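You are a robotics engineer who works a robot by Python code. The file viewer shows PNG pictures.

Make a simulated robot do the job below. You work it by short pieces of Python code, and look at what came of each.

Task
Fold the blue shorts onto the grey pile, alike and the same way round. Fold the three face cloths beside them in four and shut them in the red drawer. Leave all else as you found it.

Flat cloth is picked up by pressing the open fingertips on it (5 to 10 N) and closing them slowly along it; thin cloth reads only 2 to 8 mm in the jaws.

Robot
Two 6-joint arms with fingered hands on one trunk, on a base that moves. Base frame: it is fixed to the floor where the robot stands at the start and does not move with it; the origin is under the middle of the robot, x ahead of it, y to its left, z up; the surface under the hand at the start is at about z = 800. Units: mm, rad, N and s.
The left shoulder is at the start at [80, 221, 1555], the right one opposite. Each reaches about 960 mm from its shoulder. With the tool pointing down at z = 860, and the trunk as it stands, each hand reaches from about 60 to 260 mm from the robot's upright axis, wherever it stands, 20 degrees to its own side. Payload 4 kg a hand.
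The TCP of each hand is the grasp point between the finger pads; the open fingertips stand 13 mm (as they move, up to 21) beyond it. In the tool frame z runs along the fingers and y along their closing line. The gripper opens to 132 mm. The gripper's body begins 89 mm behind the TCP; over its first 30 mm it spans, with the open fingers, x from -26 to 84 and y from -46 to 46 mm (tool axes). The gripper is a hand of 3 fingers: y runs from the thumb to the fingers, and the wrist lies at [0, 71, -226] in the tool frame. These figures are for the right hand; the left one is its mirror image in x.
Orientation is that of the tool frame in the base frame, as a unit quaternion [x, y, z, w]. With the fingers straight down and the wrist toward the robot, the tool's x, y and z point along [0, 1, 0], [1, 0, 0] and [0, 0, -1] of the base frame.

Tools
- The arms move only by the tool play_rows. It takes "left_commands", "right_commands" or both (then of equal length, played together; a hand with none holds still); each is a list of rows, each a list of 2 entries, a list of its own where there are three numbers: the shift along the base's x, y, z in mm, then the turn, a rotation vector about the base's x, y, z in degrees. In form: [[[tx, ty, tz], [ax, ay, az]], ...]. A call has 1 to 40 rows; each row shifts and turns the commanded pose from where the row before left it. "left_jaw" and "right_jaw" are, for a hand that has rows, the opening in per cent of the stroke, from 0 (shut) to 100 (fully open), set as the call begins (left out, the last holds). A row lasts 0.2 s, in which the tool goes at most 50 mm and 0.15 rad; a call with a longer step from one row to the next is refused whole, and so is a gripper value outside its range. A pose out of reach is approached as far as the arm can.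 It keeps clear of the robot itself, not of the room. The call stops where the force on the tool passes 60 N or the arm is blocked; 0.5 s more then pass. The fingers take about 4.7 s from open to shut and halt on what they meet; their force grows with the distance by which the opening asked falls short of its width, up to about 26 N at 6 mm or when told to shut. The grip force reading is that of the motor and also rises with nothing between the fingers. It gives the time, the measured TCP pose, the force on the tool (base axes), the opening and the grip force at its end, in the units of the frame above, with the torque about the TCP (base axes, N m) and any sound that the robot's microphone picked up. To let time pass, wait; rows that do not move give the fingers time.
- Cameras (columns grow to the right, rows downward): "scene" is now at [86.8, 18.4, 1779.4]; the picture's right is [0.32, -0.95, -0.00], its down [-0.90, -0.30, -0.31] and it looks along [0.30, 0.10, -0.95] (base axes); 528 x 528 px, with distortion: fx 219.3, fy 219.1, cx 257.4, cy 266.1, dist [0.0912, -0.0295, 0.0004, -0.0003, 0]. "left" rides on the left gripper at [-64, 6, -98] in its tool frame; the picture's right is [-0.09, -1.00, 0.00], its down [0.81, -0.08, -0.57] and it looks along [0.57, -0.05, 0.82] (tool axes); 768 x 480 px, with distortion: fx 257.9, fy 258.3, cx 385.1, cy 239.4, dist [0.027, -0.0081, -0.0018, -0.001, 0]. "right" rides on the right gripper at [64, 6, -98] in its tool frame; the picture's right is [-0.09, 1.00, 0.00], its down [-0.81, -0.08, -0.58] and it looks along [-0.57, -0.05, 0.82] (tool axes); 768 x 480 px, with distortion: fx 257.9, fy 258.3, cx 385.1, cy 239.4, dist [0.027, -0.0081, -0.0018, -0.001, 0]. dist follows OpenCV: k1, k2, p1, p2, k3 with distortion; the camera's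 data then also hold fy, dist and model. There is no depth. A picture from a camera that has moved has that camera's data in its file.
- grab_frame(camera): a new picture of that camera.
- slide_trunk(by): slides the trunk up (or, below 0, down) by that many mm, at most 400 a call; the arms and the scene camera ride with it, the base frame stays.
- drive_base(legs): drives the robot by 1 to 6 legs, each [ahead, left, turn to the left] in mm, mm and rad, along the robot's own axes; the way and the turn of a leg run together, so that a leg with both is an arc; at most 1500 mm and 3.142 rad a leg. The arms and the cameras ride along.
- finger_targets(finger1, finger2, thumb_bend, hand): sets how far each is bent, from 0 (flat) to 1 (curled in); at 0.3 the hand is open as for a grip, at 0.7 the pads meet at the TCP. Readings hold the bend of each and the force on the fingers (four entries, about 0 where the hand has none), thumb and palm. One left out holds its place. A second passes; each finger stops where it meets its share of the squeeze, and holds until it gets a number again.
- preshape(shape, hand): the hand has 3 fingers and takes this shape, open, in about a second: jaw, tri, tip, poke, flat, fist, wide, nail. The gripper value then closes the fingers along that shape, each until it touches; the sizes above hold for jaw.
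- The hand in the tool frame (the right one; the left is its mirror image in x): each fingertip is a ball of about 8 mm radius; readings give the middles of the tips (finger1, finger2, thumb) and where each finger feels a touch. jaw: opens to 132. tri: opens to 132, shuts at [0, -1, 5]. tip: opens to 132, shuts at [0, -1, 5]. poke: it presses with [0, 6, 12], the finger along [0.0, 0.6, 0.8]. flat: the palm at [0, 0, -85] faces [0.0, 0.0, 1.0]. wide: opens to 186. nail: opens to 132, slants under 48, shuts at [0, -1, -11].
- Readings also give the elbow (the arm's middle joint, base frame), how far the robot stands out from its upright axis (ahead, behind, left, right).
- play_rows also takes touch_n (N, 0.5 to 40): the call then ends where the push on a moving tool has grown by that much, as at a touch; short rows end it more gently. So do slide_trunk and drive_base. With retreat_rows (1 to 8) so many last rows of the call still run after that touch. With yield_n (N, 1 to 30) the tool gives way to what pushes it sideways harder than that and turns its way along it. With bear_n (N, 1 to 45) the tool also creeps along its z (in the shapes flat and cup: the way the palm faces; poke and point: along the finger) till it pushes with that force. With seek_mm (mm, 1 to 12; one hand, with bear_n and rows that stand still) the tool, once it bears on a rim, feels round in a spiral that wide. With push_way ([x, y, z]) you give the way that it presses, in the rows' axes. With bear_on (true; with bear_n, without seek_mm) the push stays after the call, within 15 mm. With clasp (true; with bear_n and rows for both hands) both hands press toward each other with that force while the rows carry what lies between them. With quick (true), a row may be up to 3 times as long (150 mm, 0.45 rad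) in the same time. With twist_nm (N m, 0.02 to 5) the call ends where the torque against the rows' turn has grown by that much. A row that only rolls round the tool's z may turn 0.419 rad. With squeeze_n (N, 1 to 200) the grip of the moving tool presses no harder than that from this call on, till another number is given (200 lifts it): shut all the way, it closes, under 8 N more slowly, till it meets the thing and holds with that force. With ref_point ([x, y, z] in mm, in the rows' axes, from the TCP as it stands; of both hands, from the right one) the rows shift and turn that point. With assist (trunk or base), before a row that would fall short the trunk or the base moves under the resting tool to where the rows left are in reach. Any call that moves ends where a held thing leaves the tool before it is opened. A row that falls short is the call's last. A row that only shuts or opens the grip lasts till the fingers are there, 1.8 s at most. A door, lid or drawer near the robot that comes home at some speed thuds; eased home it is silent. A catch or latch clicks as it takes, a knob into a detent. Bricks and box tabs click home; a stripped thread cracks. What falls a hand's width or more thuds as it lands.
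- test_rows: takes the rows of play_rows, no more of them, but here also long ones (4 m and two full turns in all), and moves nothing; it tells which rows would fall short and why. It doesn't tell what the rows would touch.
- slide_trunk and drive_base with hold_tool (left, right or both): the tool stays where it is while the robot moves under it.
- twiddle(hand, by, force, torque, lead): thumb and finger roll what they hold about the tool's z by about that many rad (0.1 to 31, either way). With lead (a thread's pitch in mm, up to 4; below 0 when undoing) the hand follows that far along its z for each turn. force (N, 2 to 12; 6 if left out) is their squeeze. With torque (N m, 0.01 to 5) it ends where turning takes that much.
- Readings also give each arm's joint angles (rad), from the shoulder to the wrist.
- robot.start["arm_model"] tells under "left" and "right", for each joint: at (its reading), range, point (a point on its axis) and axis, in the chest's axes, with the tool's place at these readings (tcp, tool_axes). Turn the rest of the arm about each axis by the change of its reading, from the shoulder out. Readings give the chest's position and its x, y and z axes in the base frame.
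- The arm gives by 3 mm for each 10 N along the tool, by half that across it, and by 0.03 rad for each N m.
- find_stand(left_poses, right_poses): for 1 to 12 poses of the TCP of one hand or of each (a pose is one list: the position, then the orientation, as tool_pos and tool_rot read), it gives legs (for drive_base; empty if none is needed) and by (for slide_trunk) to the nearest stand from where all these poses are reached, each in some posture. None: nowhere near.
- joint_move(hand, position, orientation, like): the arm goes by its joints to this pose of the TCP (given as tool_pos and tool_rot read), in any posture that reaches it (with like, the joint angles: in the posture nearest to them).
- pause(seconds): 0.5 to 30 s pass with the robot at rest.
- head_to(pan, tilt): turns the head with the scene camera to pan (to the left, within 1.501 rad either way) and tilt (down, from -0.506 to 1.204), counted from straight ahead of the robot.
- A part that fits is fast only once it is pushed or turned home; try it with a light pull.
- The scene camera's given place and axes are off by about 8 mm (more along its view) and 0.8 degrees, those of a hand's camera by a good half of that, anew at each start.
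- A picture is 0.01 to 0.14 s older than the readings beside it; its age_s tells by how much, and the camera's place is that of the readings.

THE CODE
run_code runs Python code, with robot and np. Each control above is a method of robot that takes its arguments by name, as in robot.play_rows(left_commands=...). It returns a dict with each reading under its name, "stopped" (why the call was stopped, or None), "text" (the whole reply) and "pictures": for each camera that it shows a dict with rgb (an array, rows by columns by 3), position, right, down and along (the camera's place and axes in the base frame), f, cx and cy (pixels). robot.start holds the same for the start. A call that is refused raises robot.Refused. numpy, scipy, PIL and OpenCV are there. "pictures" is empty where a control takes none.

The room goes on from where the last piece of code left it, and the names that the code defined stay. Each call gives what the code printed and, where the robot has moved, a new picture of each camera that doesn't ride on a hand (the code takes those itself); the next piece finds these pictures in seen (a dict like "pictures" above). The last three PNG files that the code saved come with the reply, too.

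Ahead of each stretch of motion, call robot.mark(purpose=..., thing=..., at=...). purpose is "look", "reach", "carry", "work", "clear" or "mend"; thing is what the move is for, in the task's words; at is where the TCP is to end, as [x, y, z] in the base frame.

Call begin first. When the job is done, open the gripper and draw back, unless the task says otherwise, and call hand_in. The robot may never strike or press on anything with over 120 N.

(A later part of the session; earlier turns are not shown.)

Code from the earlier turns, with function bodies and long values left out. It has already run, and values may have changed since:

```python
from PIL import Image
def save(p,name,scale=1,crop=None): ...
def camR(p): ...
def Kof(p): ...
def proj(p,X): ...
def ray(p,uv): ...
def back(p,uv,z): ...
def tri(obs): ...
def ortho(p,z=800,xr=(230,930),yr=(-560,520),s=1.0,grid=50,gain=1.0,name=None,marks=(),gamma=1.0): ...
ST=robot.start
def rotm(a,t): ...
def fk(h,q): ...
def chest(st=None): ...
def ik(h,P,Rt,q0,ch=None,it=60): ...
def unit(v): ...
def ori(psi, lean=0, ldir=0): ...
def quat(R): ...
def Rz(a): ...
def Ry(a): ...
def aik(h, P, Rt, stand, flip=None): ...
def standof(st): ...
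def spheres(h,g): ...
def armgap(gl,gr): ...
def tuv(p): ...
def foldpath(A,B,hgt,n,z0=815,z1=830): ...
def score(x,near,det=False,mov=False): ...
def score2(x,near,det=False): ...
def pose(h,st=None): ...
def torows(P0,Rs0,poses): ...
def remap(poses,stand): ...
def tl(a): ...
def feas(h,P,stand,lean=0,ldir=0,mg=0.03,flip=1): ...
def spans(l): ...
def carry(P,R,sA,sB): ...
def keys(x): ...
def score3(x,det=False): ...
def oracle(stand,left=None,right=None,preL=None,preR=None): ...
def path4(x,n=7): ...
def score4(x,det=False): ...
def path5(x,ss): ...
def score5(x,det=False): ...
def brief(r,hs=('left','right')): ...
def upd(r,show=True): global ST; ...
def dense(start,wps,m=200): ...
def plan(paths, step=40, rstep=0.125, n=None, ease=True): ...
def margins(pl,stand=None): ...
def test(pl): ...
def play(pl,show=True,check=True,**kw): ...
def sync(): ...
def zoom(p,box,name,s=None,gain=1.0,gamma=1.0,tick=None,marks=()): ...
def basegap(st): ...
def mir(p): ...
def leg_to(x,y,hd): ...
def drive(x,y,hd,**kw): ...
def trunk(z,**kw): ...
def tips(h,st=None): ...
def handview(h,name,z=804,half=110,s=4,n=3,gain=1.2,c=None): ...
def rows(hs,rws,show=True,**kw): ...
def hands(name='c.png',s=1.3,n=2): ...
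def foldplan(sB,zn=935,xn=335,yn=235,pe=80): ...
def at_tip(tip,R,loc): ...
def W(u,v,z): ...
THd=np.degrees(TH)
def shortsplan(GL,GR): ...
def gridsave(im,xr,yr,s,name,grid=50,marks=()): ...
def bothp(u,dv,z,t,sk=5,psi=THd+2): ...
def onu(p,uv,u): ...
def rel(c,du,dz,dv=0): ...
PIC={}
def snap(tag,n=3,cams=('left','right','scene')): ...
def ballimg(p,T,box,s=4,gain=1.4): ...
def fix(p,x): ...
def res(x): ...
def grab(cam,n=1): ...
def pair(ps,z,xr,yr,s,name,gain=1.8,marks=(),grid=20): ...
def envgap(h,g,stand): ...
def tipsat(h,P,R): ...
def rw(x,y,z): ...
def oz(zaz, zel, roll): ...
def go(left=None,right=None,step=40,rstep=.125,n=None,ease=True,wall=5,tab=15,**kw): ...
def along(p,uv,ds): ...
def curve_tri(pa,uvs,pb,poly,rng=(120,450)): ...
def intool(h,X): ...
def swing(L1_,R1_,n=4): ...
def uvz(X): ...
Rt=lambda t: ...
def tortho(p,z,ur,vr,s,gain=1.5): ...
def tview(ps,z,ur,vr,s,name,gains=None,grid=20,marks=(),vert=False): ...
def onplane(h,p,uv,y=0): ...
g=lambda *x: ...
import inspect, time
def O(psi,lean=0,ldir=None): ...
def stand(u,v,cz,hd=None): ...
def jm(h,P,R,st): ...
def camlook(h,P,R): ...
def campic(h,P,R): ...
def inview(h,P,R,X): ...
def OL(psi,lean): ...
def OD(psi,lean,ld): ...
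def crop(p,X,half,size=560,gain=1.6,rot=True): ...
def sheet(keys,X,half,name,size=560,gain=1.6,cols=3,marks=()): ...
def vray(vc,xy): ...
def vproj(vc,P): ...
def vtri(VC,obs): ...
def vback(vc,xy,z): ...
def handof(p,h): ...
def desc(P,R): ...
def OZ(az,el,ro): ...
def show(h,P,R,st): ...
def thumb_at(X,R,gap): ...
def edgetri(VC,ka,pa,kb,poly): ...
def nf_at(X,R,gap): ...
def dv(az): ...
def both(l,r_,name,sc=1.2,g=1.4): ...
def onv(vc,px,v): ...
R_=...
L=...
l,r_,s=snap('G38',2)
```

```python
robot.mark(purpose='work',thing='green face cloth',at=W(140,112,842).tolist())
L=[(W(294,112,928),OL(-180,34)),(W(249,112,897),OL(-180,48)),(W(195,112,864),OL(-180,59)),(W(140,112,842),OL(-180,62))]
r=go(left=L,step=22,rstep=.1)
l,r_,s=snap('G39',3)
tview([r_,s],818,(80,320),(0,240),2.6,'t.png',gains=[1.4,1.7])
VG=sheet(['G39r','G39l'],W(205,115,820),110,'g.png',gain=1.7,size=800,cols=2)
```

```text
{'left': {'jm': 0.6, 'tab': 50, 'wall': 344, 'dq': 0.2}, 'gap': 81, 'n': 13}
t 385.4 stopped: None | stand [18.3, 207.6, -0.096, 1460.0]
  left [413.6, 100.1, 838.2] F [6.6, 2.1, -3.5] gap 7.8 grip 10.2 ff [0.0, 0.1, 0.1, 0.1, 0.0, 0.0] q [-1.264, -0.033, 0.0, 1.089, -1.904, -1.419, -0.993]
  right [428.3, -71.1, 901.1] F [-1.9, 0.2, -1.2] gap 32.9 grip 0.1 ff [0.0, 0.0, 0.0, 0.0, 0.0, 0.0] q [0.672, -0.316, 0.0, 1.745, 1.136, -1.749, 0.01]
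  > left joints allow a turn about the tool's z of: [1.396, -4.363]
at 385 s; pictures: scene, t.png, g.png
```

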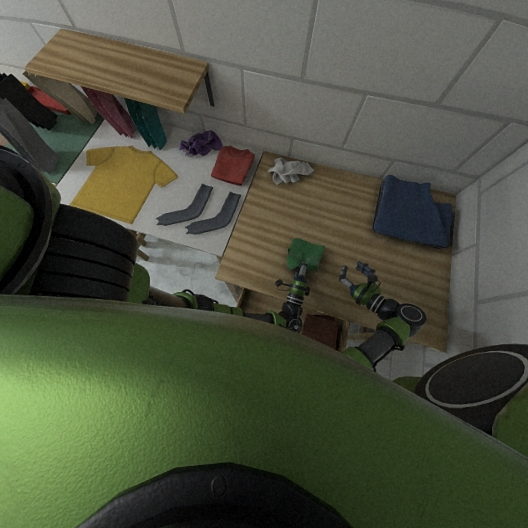

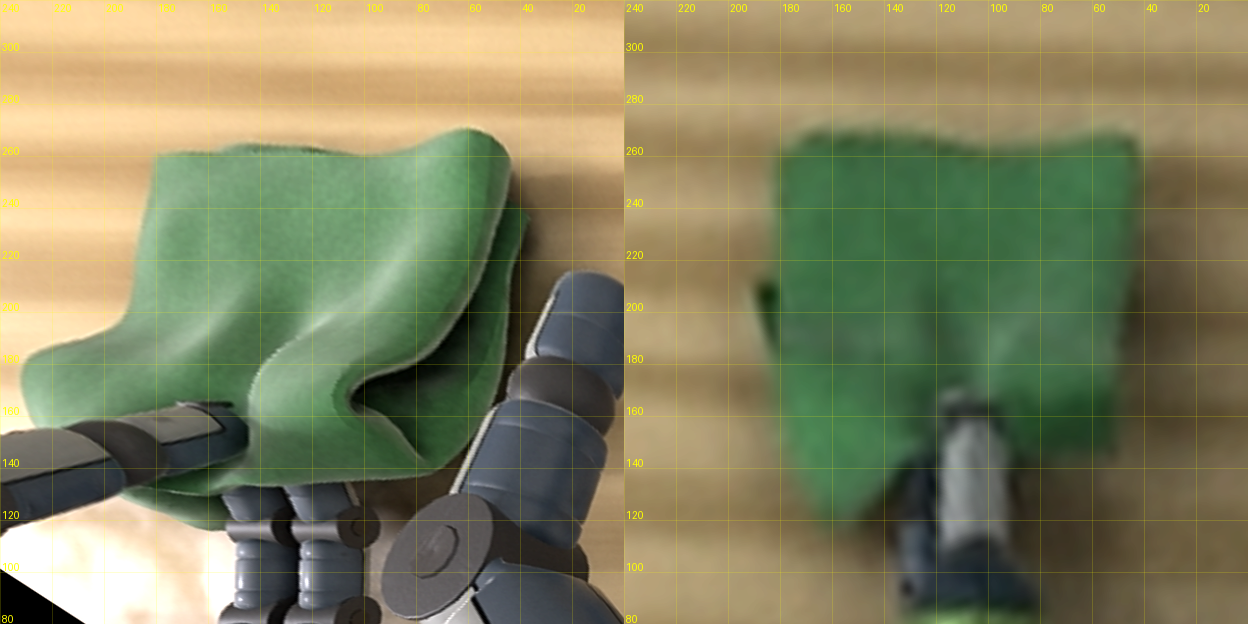

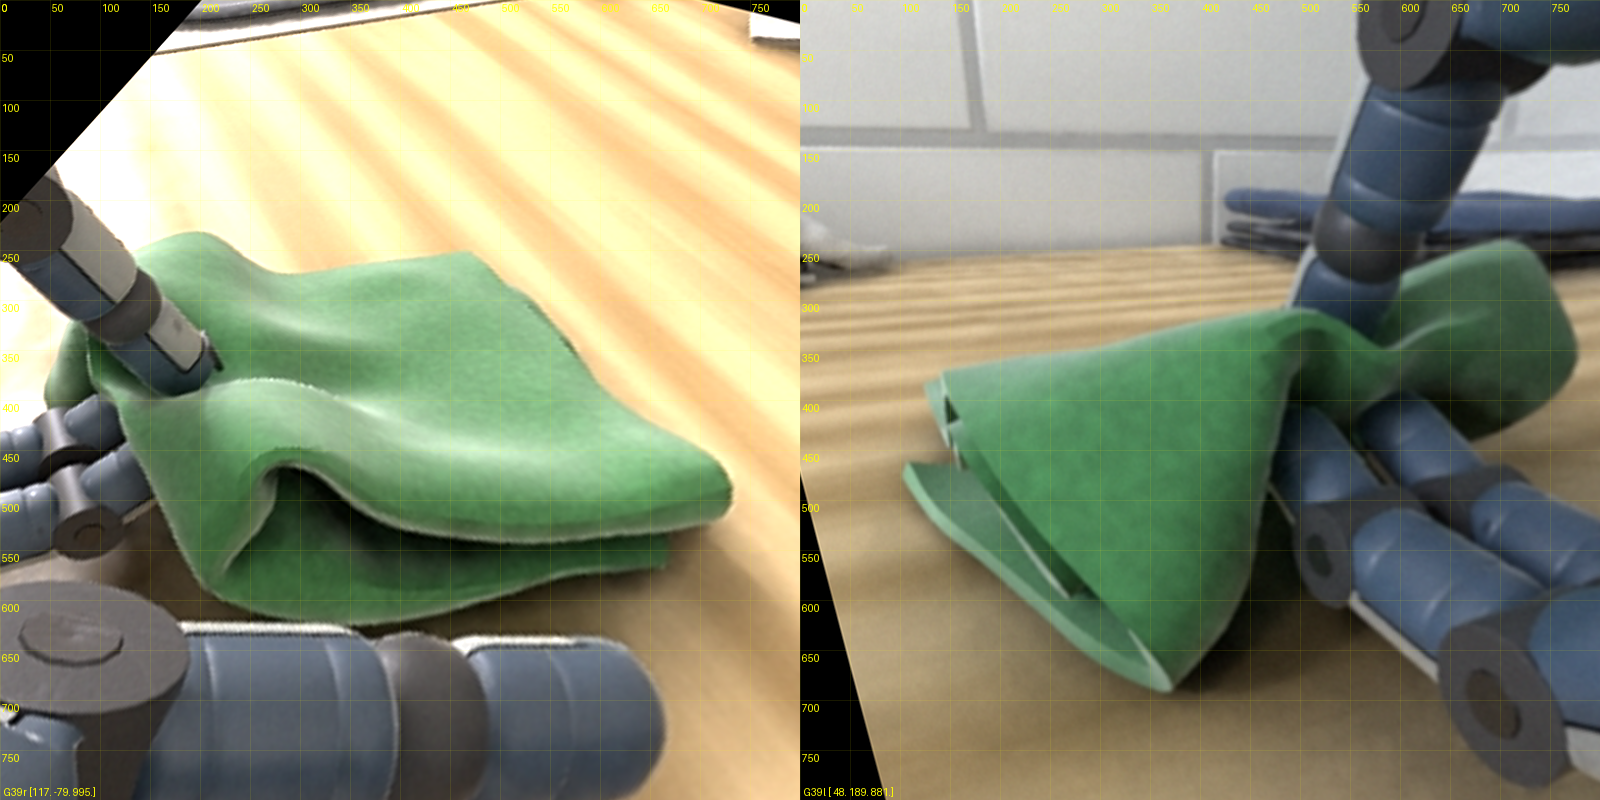

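```python
import inspect
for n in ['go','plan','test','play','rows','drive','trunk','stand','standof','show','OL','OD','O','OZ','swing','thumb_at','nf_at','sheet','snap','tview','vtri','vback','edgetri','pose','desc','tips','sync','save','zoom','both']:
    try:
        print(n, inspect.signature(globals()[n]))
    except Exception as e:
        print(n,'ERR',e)
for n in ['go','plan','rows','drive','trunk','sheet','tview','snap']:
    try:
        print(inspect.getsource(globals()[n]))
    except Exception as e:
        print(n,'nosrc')
print(ST.keys())
print(desc('left'), desc('right'))
```

```text
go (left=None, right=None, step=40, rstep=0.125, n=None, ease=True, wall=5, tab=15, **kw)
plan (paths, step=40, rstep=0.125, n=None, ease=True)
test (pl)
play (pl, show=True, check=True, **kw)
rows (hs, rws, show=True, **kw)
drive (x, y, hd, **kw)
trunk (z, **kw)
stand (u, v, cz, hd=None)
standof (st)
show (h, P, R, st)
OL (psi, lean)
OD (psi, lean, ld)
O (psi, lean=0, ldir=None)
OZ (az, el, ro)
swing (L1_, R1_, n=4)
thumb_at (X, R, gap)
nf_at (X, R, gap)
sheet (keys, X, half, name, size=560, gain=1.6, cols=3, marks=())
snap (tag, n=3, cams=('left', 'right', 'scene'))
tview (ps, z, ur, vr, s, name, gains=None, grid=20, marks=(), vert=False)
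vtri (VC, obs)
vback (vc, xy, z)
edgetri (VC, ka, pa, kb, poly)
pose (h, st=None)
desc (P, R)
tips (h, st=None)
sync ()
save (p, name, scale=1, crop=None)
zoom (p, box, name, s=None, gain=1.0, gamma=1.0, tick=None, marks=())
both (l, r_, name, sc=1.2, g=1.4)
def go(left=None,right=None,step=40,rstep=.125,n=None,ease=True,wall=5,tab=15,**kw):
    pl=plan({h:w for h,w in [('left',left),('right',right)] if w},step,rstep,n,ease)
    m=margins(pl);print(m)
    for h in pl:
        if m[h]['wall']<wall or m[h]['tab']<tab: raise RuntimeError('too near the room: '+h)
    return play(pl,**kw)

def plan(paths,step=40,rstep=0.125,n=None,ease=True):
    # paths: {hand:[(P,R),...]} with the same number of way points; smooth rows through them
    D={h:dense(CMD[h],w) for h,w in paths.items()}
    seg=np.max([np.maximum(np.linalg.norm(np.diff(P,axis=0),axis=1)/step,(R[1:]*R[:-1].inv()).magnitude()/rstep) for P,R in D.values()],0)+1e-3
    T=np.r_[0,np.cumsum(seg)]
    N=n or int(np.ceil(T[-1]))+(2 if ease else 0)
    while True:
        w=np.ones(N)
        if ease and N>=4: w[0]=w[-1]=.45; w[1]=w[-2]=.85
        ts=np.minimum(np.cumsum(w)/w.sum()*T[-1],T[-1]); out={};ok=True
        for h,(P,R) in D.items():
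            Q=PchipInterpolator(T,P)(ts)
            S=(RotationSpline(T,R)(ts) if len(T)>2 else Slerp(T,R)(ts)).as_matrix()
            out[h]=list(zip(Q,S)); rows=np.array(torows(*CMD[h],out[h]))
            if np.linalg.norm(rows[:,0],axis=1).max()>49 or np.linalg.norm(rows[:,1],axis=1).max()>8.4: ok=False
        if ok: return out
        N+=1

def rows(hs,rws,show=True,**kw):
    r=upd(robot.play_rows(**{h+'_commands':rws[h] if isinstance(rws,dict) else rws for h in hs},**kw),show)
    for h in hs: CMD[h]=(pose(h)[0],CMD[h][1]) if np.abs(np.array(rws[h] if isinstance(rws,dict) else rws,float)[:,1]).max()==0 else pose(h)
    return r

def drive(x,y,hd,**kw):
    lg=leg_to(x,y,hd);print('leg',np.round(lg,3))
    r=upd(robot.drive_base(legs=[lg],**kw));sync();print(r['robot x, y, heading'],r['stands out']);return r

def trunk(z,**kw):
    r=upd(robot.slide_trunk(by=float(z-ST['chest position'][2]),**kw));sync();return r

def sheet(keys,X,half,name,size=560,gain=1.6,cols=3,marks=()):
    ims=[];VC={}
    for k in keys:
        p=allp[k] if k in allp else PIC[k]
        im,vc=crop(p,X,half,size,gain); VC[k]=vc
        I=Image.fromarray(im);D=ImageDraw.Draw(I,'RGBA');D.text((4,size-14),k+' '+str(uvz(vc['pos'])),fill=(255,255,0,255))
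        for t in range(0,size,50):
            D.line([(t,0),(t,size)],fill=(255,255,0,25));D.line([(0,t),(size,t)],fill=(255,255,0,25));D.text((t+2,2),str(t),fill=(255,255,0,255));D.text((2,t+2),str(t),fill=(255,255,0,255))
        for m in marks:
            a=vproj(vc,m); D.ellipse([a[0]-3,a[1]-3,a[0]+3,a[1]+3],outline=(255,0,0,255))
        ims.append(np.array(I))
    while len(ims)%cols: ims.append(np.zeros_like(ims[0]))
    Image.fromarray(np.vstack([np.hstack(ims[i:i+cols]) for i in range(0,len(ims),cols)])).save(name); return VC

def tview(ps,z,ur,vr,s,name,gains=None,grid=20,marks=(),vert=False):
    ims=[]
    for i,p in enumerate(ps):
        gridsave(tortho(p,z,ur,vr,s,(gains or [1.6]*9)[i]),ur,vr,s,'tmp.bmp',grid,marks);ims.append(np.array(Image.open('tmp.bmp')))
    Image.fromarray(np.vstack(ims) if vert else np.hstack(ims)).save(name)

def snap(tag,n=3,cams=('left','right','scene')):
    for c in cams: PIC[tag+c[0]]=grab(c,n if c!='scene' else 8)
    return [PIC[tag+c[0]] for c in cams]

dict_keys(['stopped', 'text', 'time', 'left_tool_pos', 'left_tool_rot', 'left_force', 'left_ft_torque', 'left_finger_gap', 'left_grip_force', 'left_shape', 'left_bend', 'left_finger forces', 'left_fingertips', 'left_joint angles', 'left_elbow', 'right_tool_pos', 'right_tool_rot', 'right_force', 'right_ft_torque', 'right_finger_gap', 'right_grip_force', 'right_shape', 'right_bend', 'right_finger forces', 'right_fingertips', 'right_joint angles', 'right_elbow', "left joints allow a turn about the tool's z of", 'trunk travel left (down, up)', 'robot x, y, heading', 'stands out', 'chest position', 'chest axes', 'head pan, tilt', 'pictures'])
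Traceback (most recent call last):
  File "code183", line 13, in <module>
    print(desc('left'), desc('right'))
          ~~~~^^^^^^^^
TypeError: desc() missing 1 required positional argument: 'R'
at 385 s; pictures: none, as the robot has not moved
```

```python
print(desc(*pose('left')), desc(*pose('right')))
l,r_,s=snap('G40')
both(l,r_,'a.png')
save(s,'b.png',2)
tview([s,r_],803,(60,340),(-20,260),2.2,'c.png')
```

```text
[138. 114. 838.] az0 el-28 roll180 [169. -55. 901.] az22 el-26 roll85
at 385 s; pictures: a.png, b.png, c.png
```

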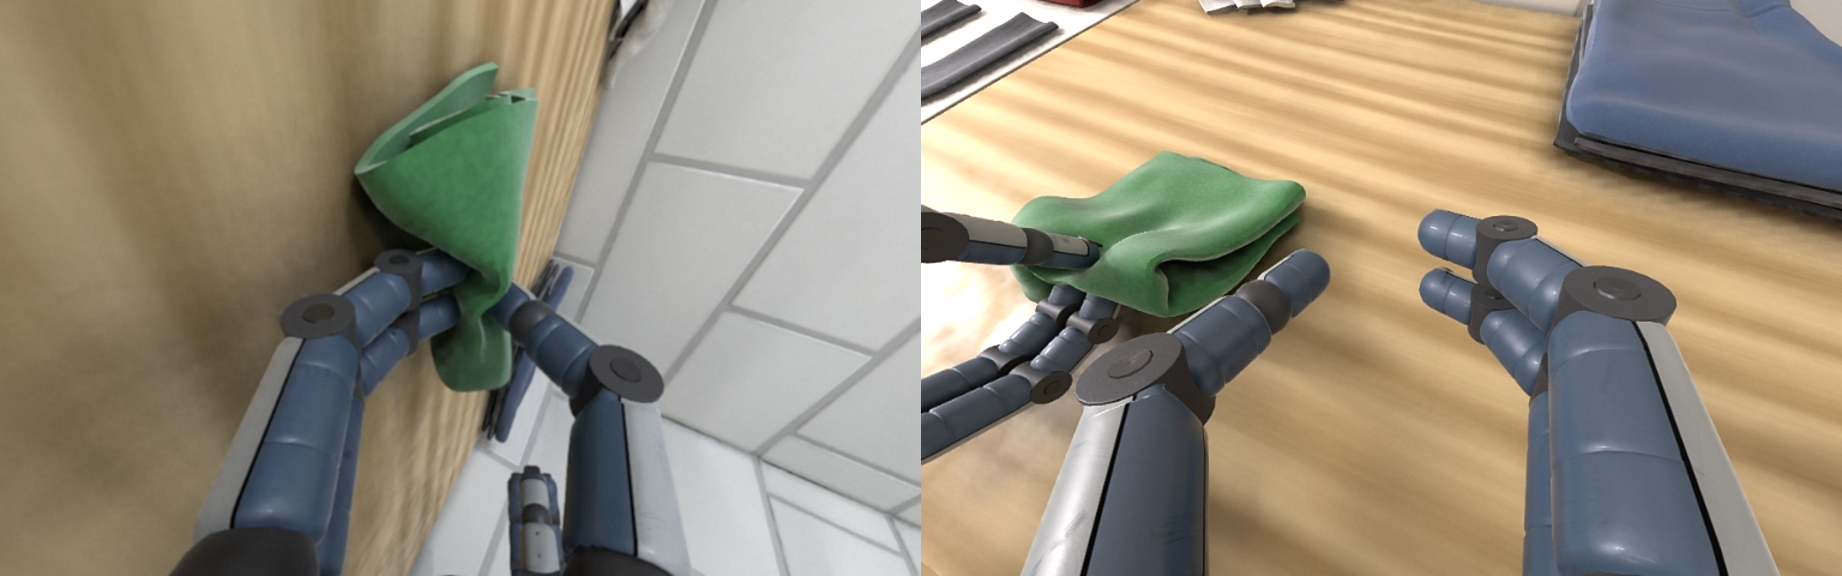

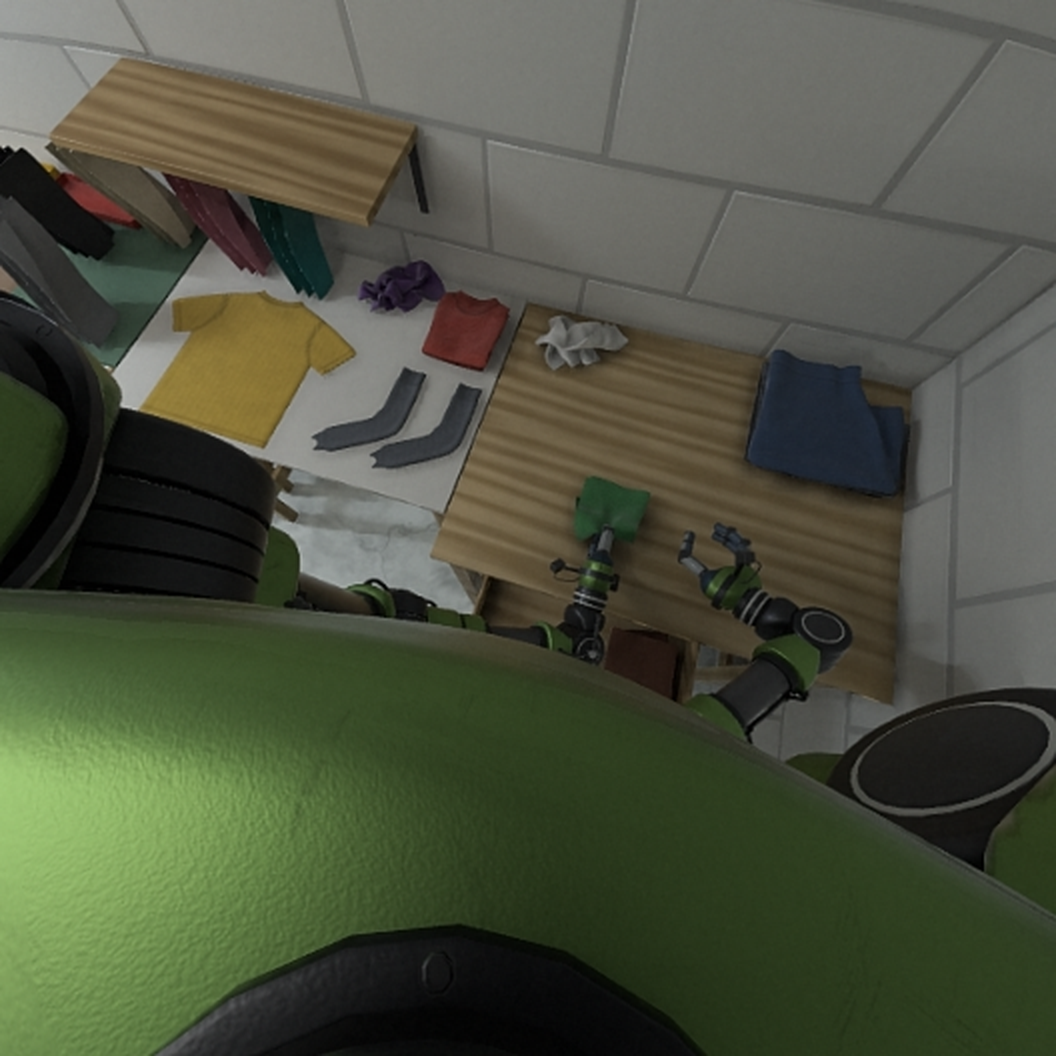

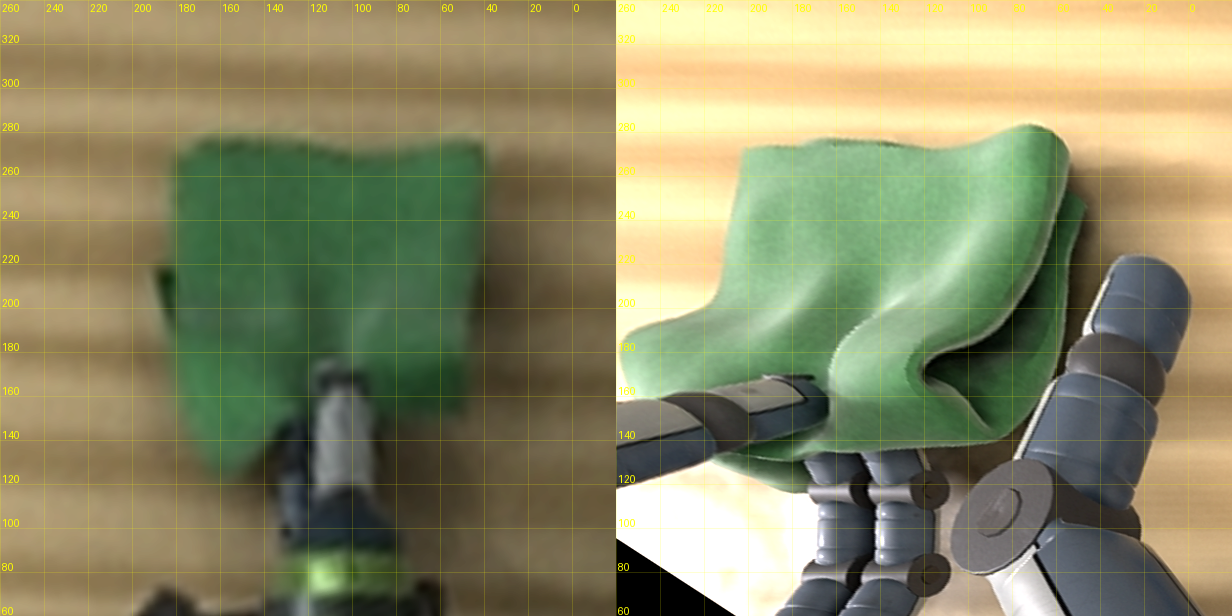

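```python
print([k for k in PIC if k.startswith('G3') or k.startswith('G4')])
ks=[k for k in PIC if k.startswith('G3') and k.endswith('r')][-4:]
ims=[np.clip(PIC[k]['rgb'].astype(float)*1.2,0,255).astype(np.uint8) for k in ks]
Image.fromarray(np.vstack([np.hstack(ims[:2]),np.hstack(ims[2:])])).save('a.png')
ks2=[k[:-1]+'l' for k in ks if k[:-1]+'l' in PIC]
ims=[np.clip(PIC[k]['rgb'].astype(float)*1.4,0,255).astype(np.uint8) for k in ks2]
while len(ims)<4: ims.append(ims[0]*0)
Image.fromarray(np.vstack([np.hstack(ims[:2]),np.hstack(ims[2:])])).save('b.png')
print(ks,ks2)
zoom(l,(250,20,520,360),'c.png',s=3,gain=1.6)
```

```text
['G3l', 'G3r', 'G3s', 'G4l', 'G4r', 'G4s', 'G30l', 'G30r', 'G30s', 'G31l', 'G31r', 'G31s', 'G32l', 'G32r', 'G32s', 'G33l', 'G33r', 'G33s', 'G34l', 'G34r', 'G34s', 'G35l', 'G35r', 'G35s', 'G36l', 'G36r', 'G36s', 'G37l', 'G37r', 'G37s', 'G38l', 'G38r', 'G38s', 'G39l', 'G39r', 'G39s', 'G40l', 'G40r', 'G40s']
['G36r', 'G37r', 'G38r', 'G39r'] ['G36l', 'G37l', 'G38l', 'G39l']
at 385 s; pictures: a.png, b.png, c.png
```

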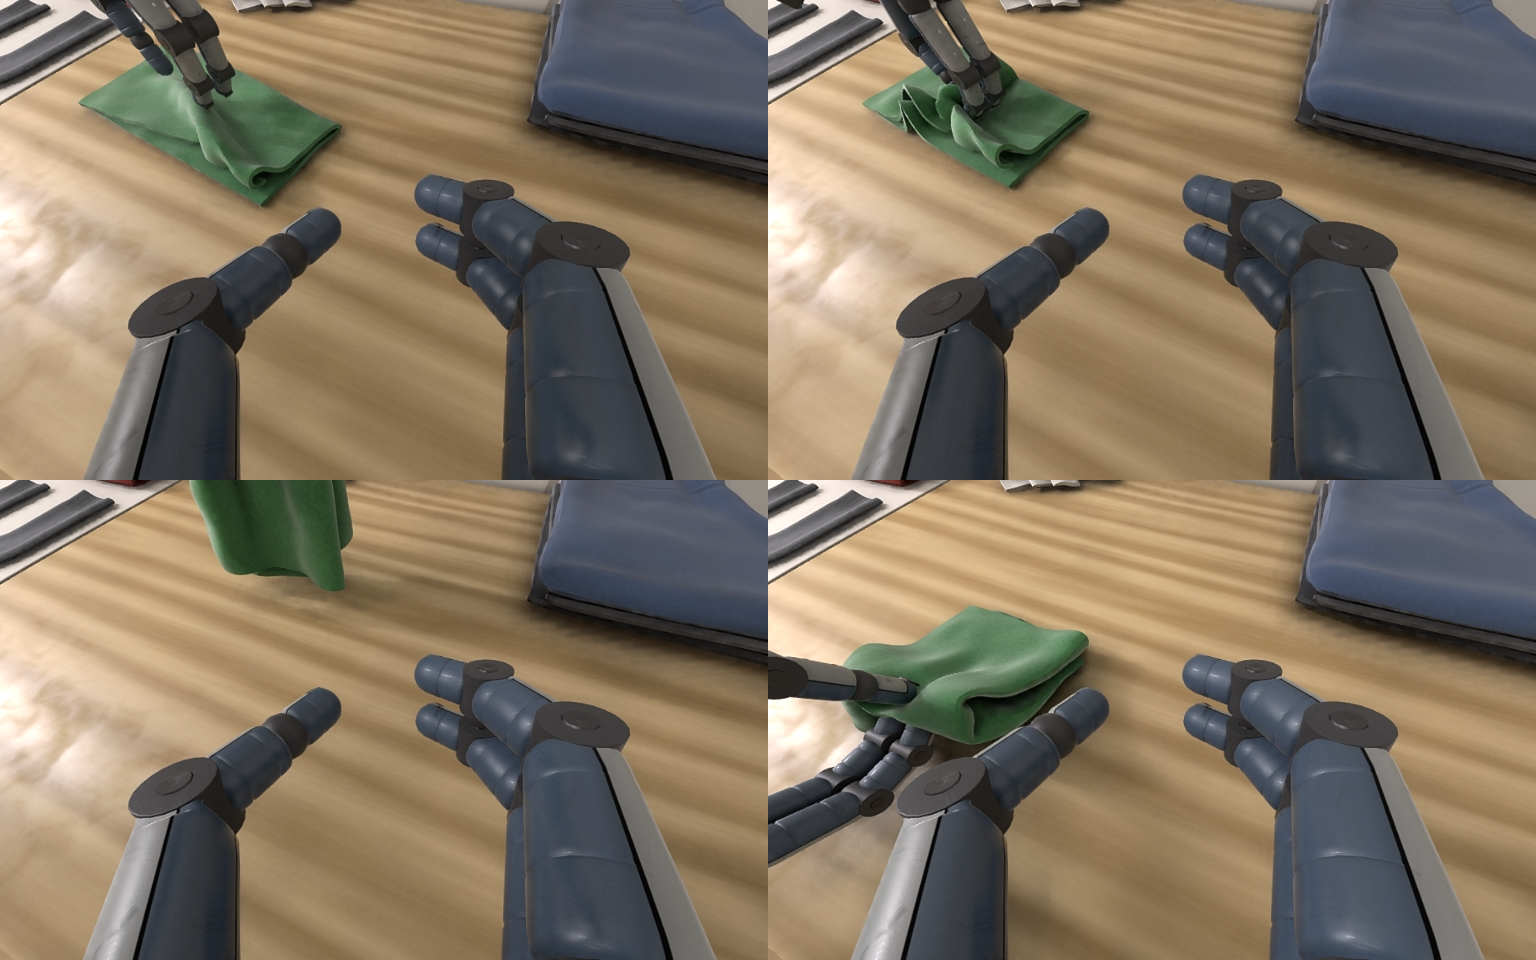

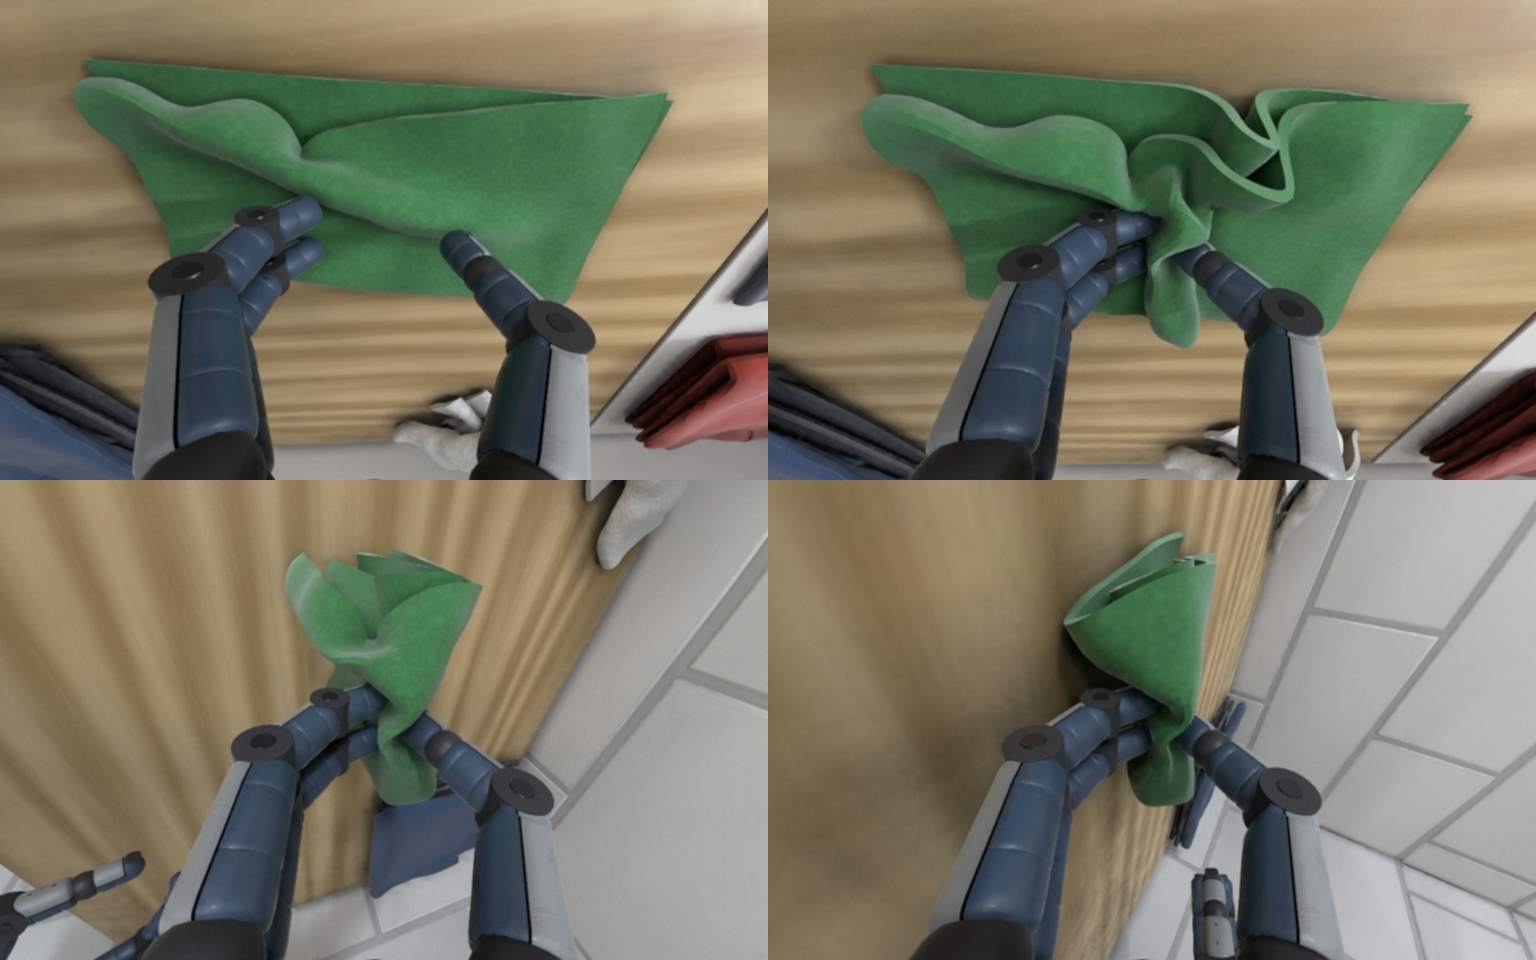

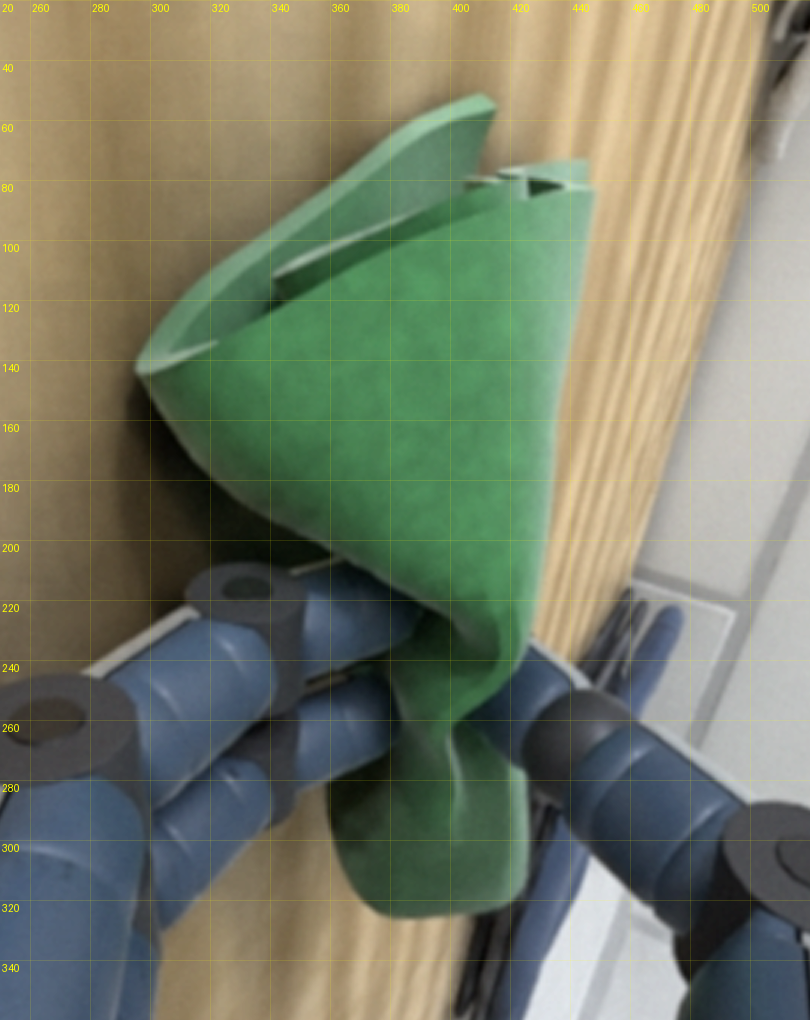

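```python
def mont(ks,name,g=1.3,cols=2):
    ims=[np.clip(PIC[k]['rgb'].astype(float)*g,0,255).astype(np.uint8) for k in ks]
    while len(ims)%cols: ims.append(ims[0]*0)
    Image.fromarray(np.vstack([np.hstack(ims[i:i+cols]) for i in range(0,len(ims),cols)])).save(name)
mont(['N6l','N7l','N8l','N9l'],'a.png',1.6)
mont(['N6r','N7r','N8r','N9r'],'b.png',1.3)
mont(['G0l','G0r','G1l','G1r'],'c.png',1.4)
```

```text
at 385 s; pictures: a.png, b.png, c.png
```

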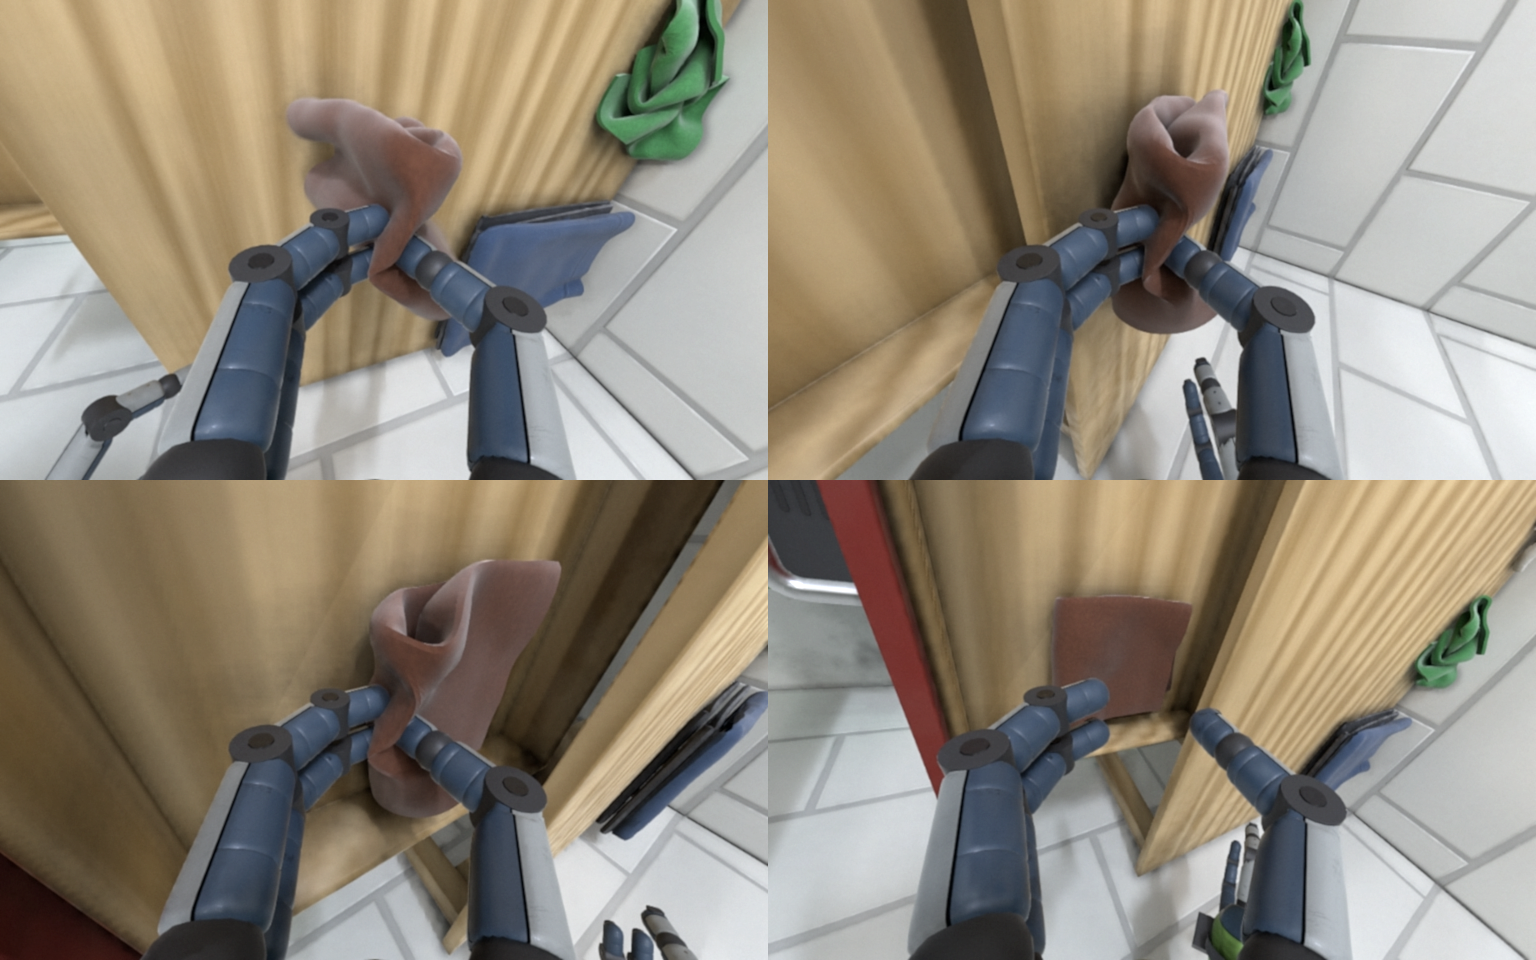

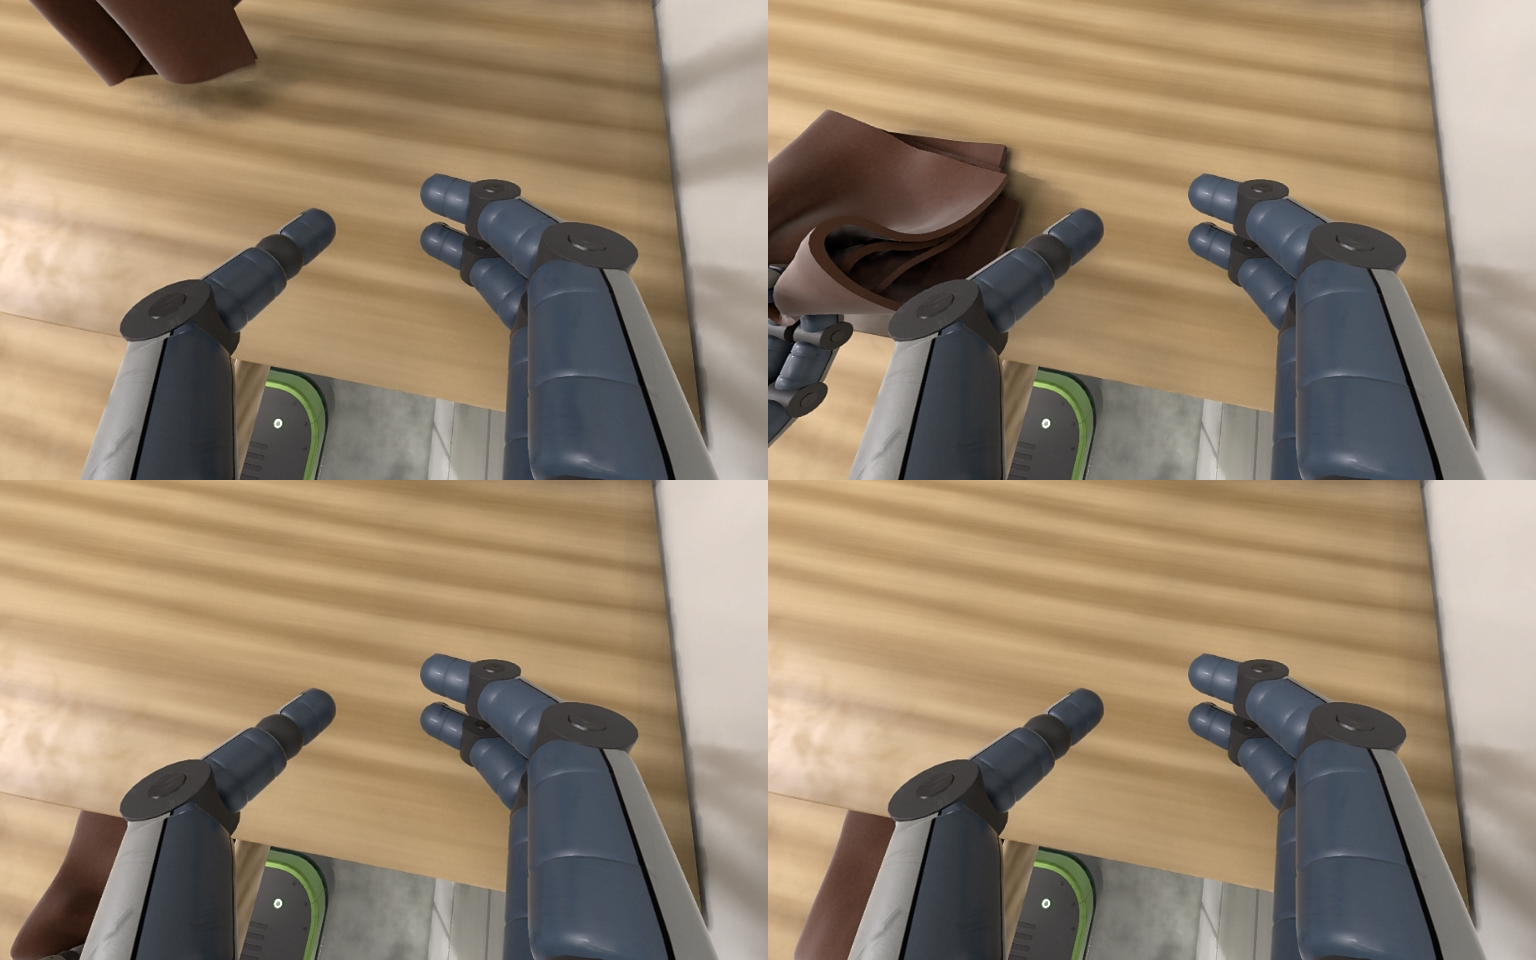

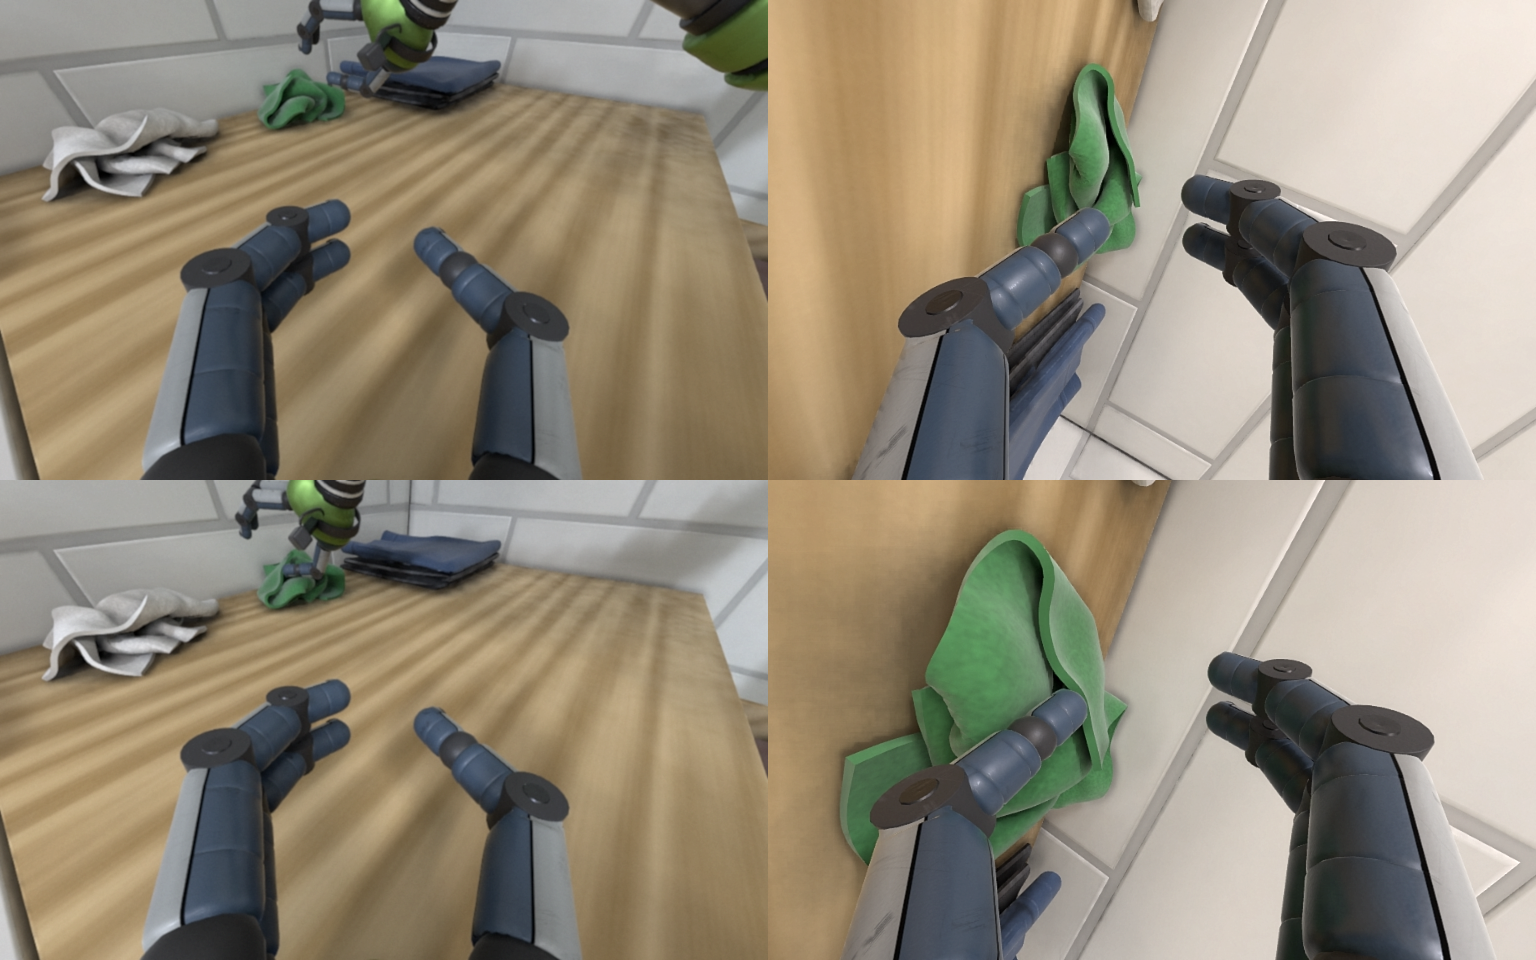

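```python
st=stand(-452,178,1460)
for (u,z,ln) in [(-48,838,62),(-70,810,53),(-98,772,44),(-112,748,36),(-124,739,32)]:
    show('left',W(u,107,z),OL(-180,ln),st)
robot.mark(purpose='carry',thing='green face cloth',at=W(-124,107,739).tolist())
p=W(-452,178,0)
drive(p[0],p[1],np.radians(THd))
print(desc(*pose('left')), desc(*pose('right')))
l,r_,s=snap('G41')
both(l,r_,'a.png')
```

```text
left [-48. 107. 838.] az0 el-28 roll-180 jm 0.59 [-1.26 -0.03  0.    1.08 -1.92 -1.41 -0.99] [120. 513.  24.]
left [-70. 107. 810.] az-0 el-37 roll-180 jm 0.57 [-1.29 -0.05  0.    1.13 -1.75 -1.35 -1.05] [124. 513.  18.]
left [-98. 107. 772.] az0 el-46 roll-180 jm 0.53 [-1.34 -0.05  0.    1.12 -1.59 -1.32 -1.07] [128. 513.  10.]
left [-112.  107.  748.] az0 el-54 roll-180 jm 0.54 [-1.32 -0.06  0.    1.14 -1.47 -1.24 -1.13] [125. 513.  12.]
left [-124.  107.  739.] az0 el-58 roll-180 jm 0.54 [-1.33 -0.07  0.    1.16 -1.39 -1.22 -1.16] [128. 513.  11.]
leg [-1.83803e+02 -1.50000e-02  0.00000e+00]
t 387.8 stopped: None | stand [-164.5, 225.8, -0.103, 1460.0]
  left [230.8, 118.1, 837.8] F [6.2, 2.2, -3.3] gap 7.8 grip 9.6 ff [0.1, 0.0, 0.0, 0.1, 0.0, 0.0] q [-1.262, -0.033, 0.0, 1.087, -1.904, -1.419, -0.995]
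  right [245.3, -53.0, 900.5] F [-1.9, 0.3, -1.2] gap 32.9 grip 0.0 ff [0.0, 0.1, 0.0, 0.0, 0.0, 0.0] q [0.672, -0.316, 0.0, 1.744, 1.134, -1.749, 0.009]
[-162.1, 224.5, -0.103] [470.0, 290.0, 310.0, 440.0]
[-45. 114. 838.] az0 el-28 roll180 [-15. -55. 900.] az22 el-26 roll85
at 388 s; pictures: scene, a.png
```

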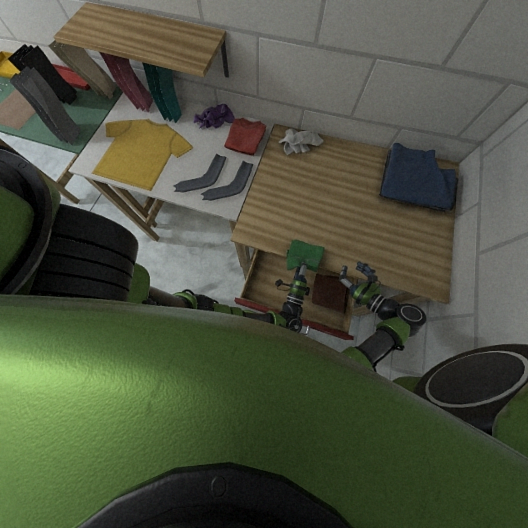

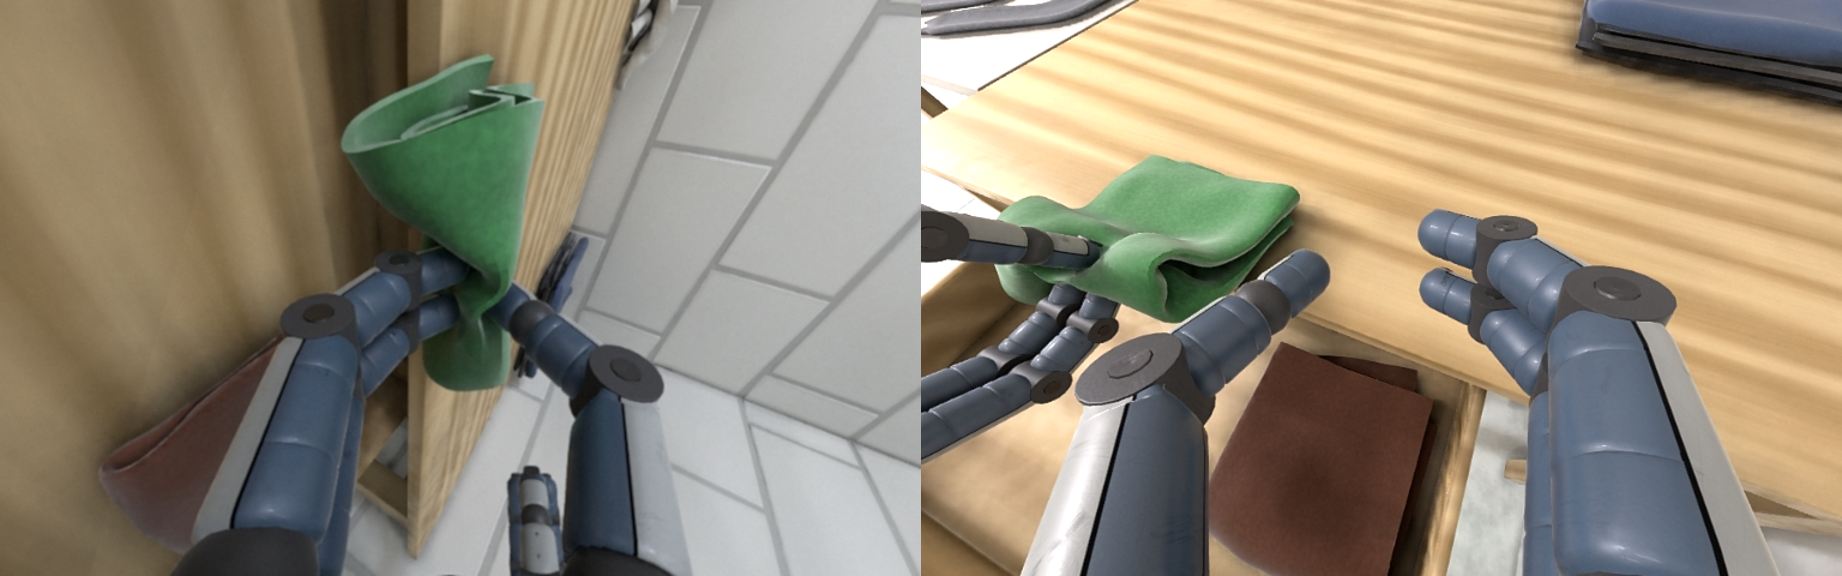

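```python
path=[(W(u,v,z),OL(-180,ln)) for (u,v,z,ln) in [(-70,111,810,53),(-98,108,772,44),(-112,107,748,36),(-126,107,738,32)]]
r=go(left=path,tab=-50,step=18)
l,r_,s=snap('G42')
both(l,r_,'a.png')
```

```text
{'left': {'jm': 0.52, 'tab': 119, 'wall': 512, 'dq': 0.07}, 'gap': 96, 'n': 10}
t 390.3 stopped: None | stand [-165.4, 226.1, -0.103, 1460.0]
  left [148.8, 118.2, 738.7] F [8.0, 3.2, -2.0] gap 7.2 grip 9.9 ff [0.0, 0.0, 0.0, 0.0, 0.0, 0.0] q [-1.358, -0.054, 0.0, 1.147, -1.379, -1.248, -1.152]
  right [244.7, -52.9, 900.9] F [-2.0, 0.4, -1.1] gap 32.9 grip 0.1 ff [0.1, 0.0, 0.1, 0.1, 0.1, 0.1] q [0.672, -0.316, 0.0, 1.744, 1.134, -1.749, 0.009]
  > left joints allow a turn about the tool's z of: [1.047, -4.538]
at 390 s; pictures: scene, a.png
```

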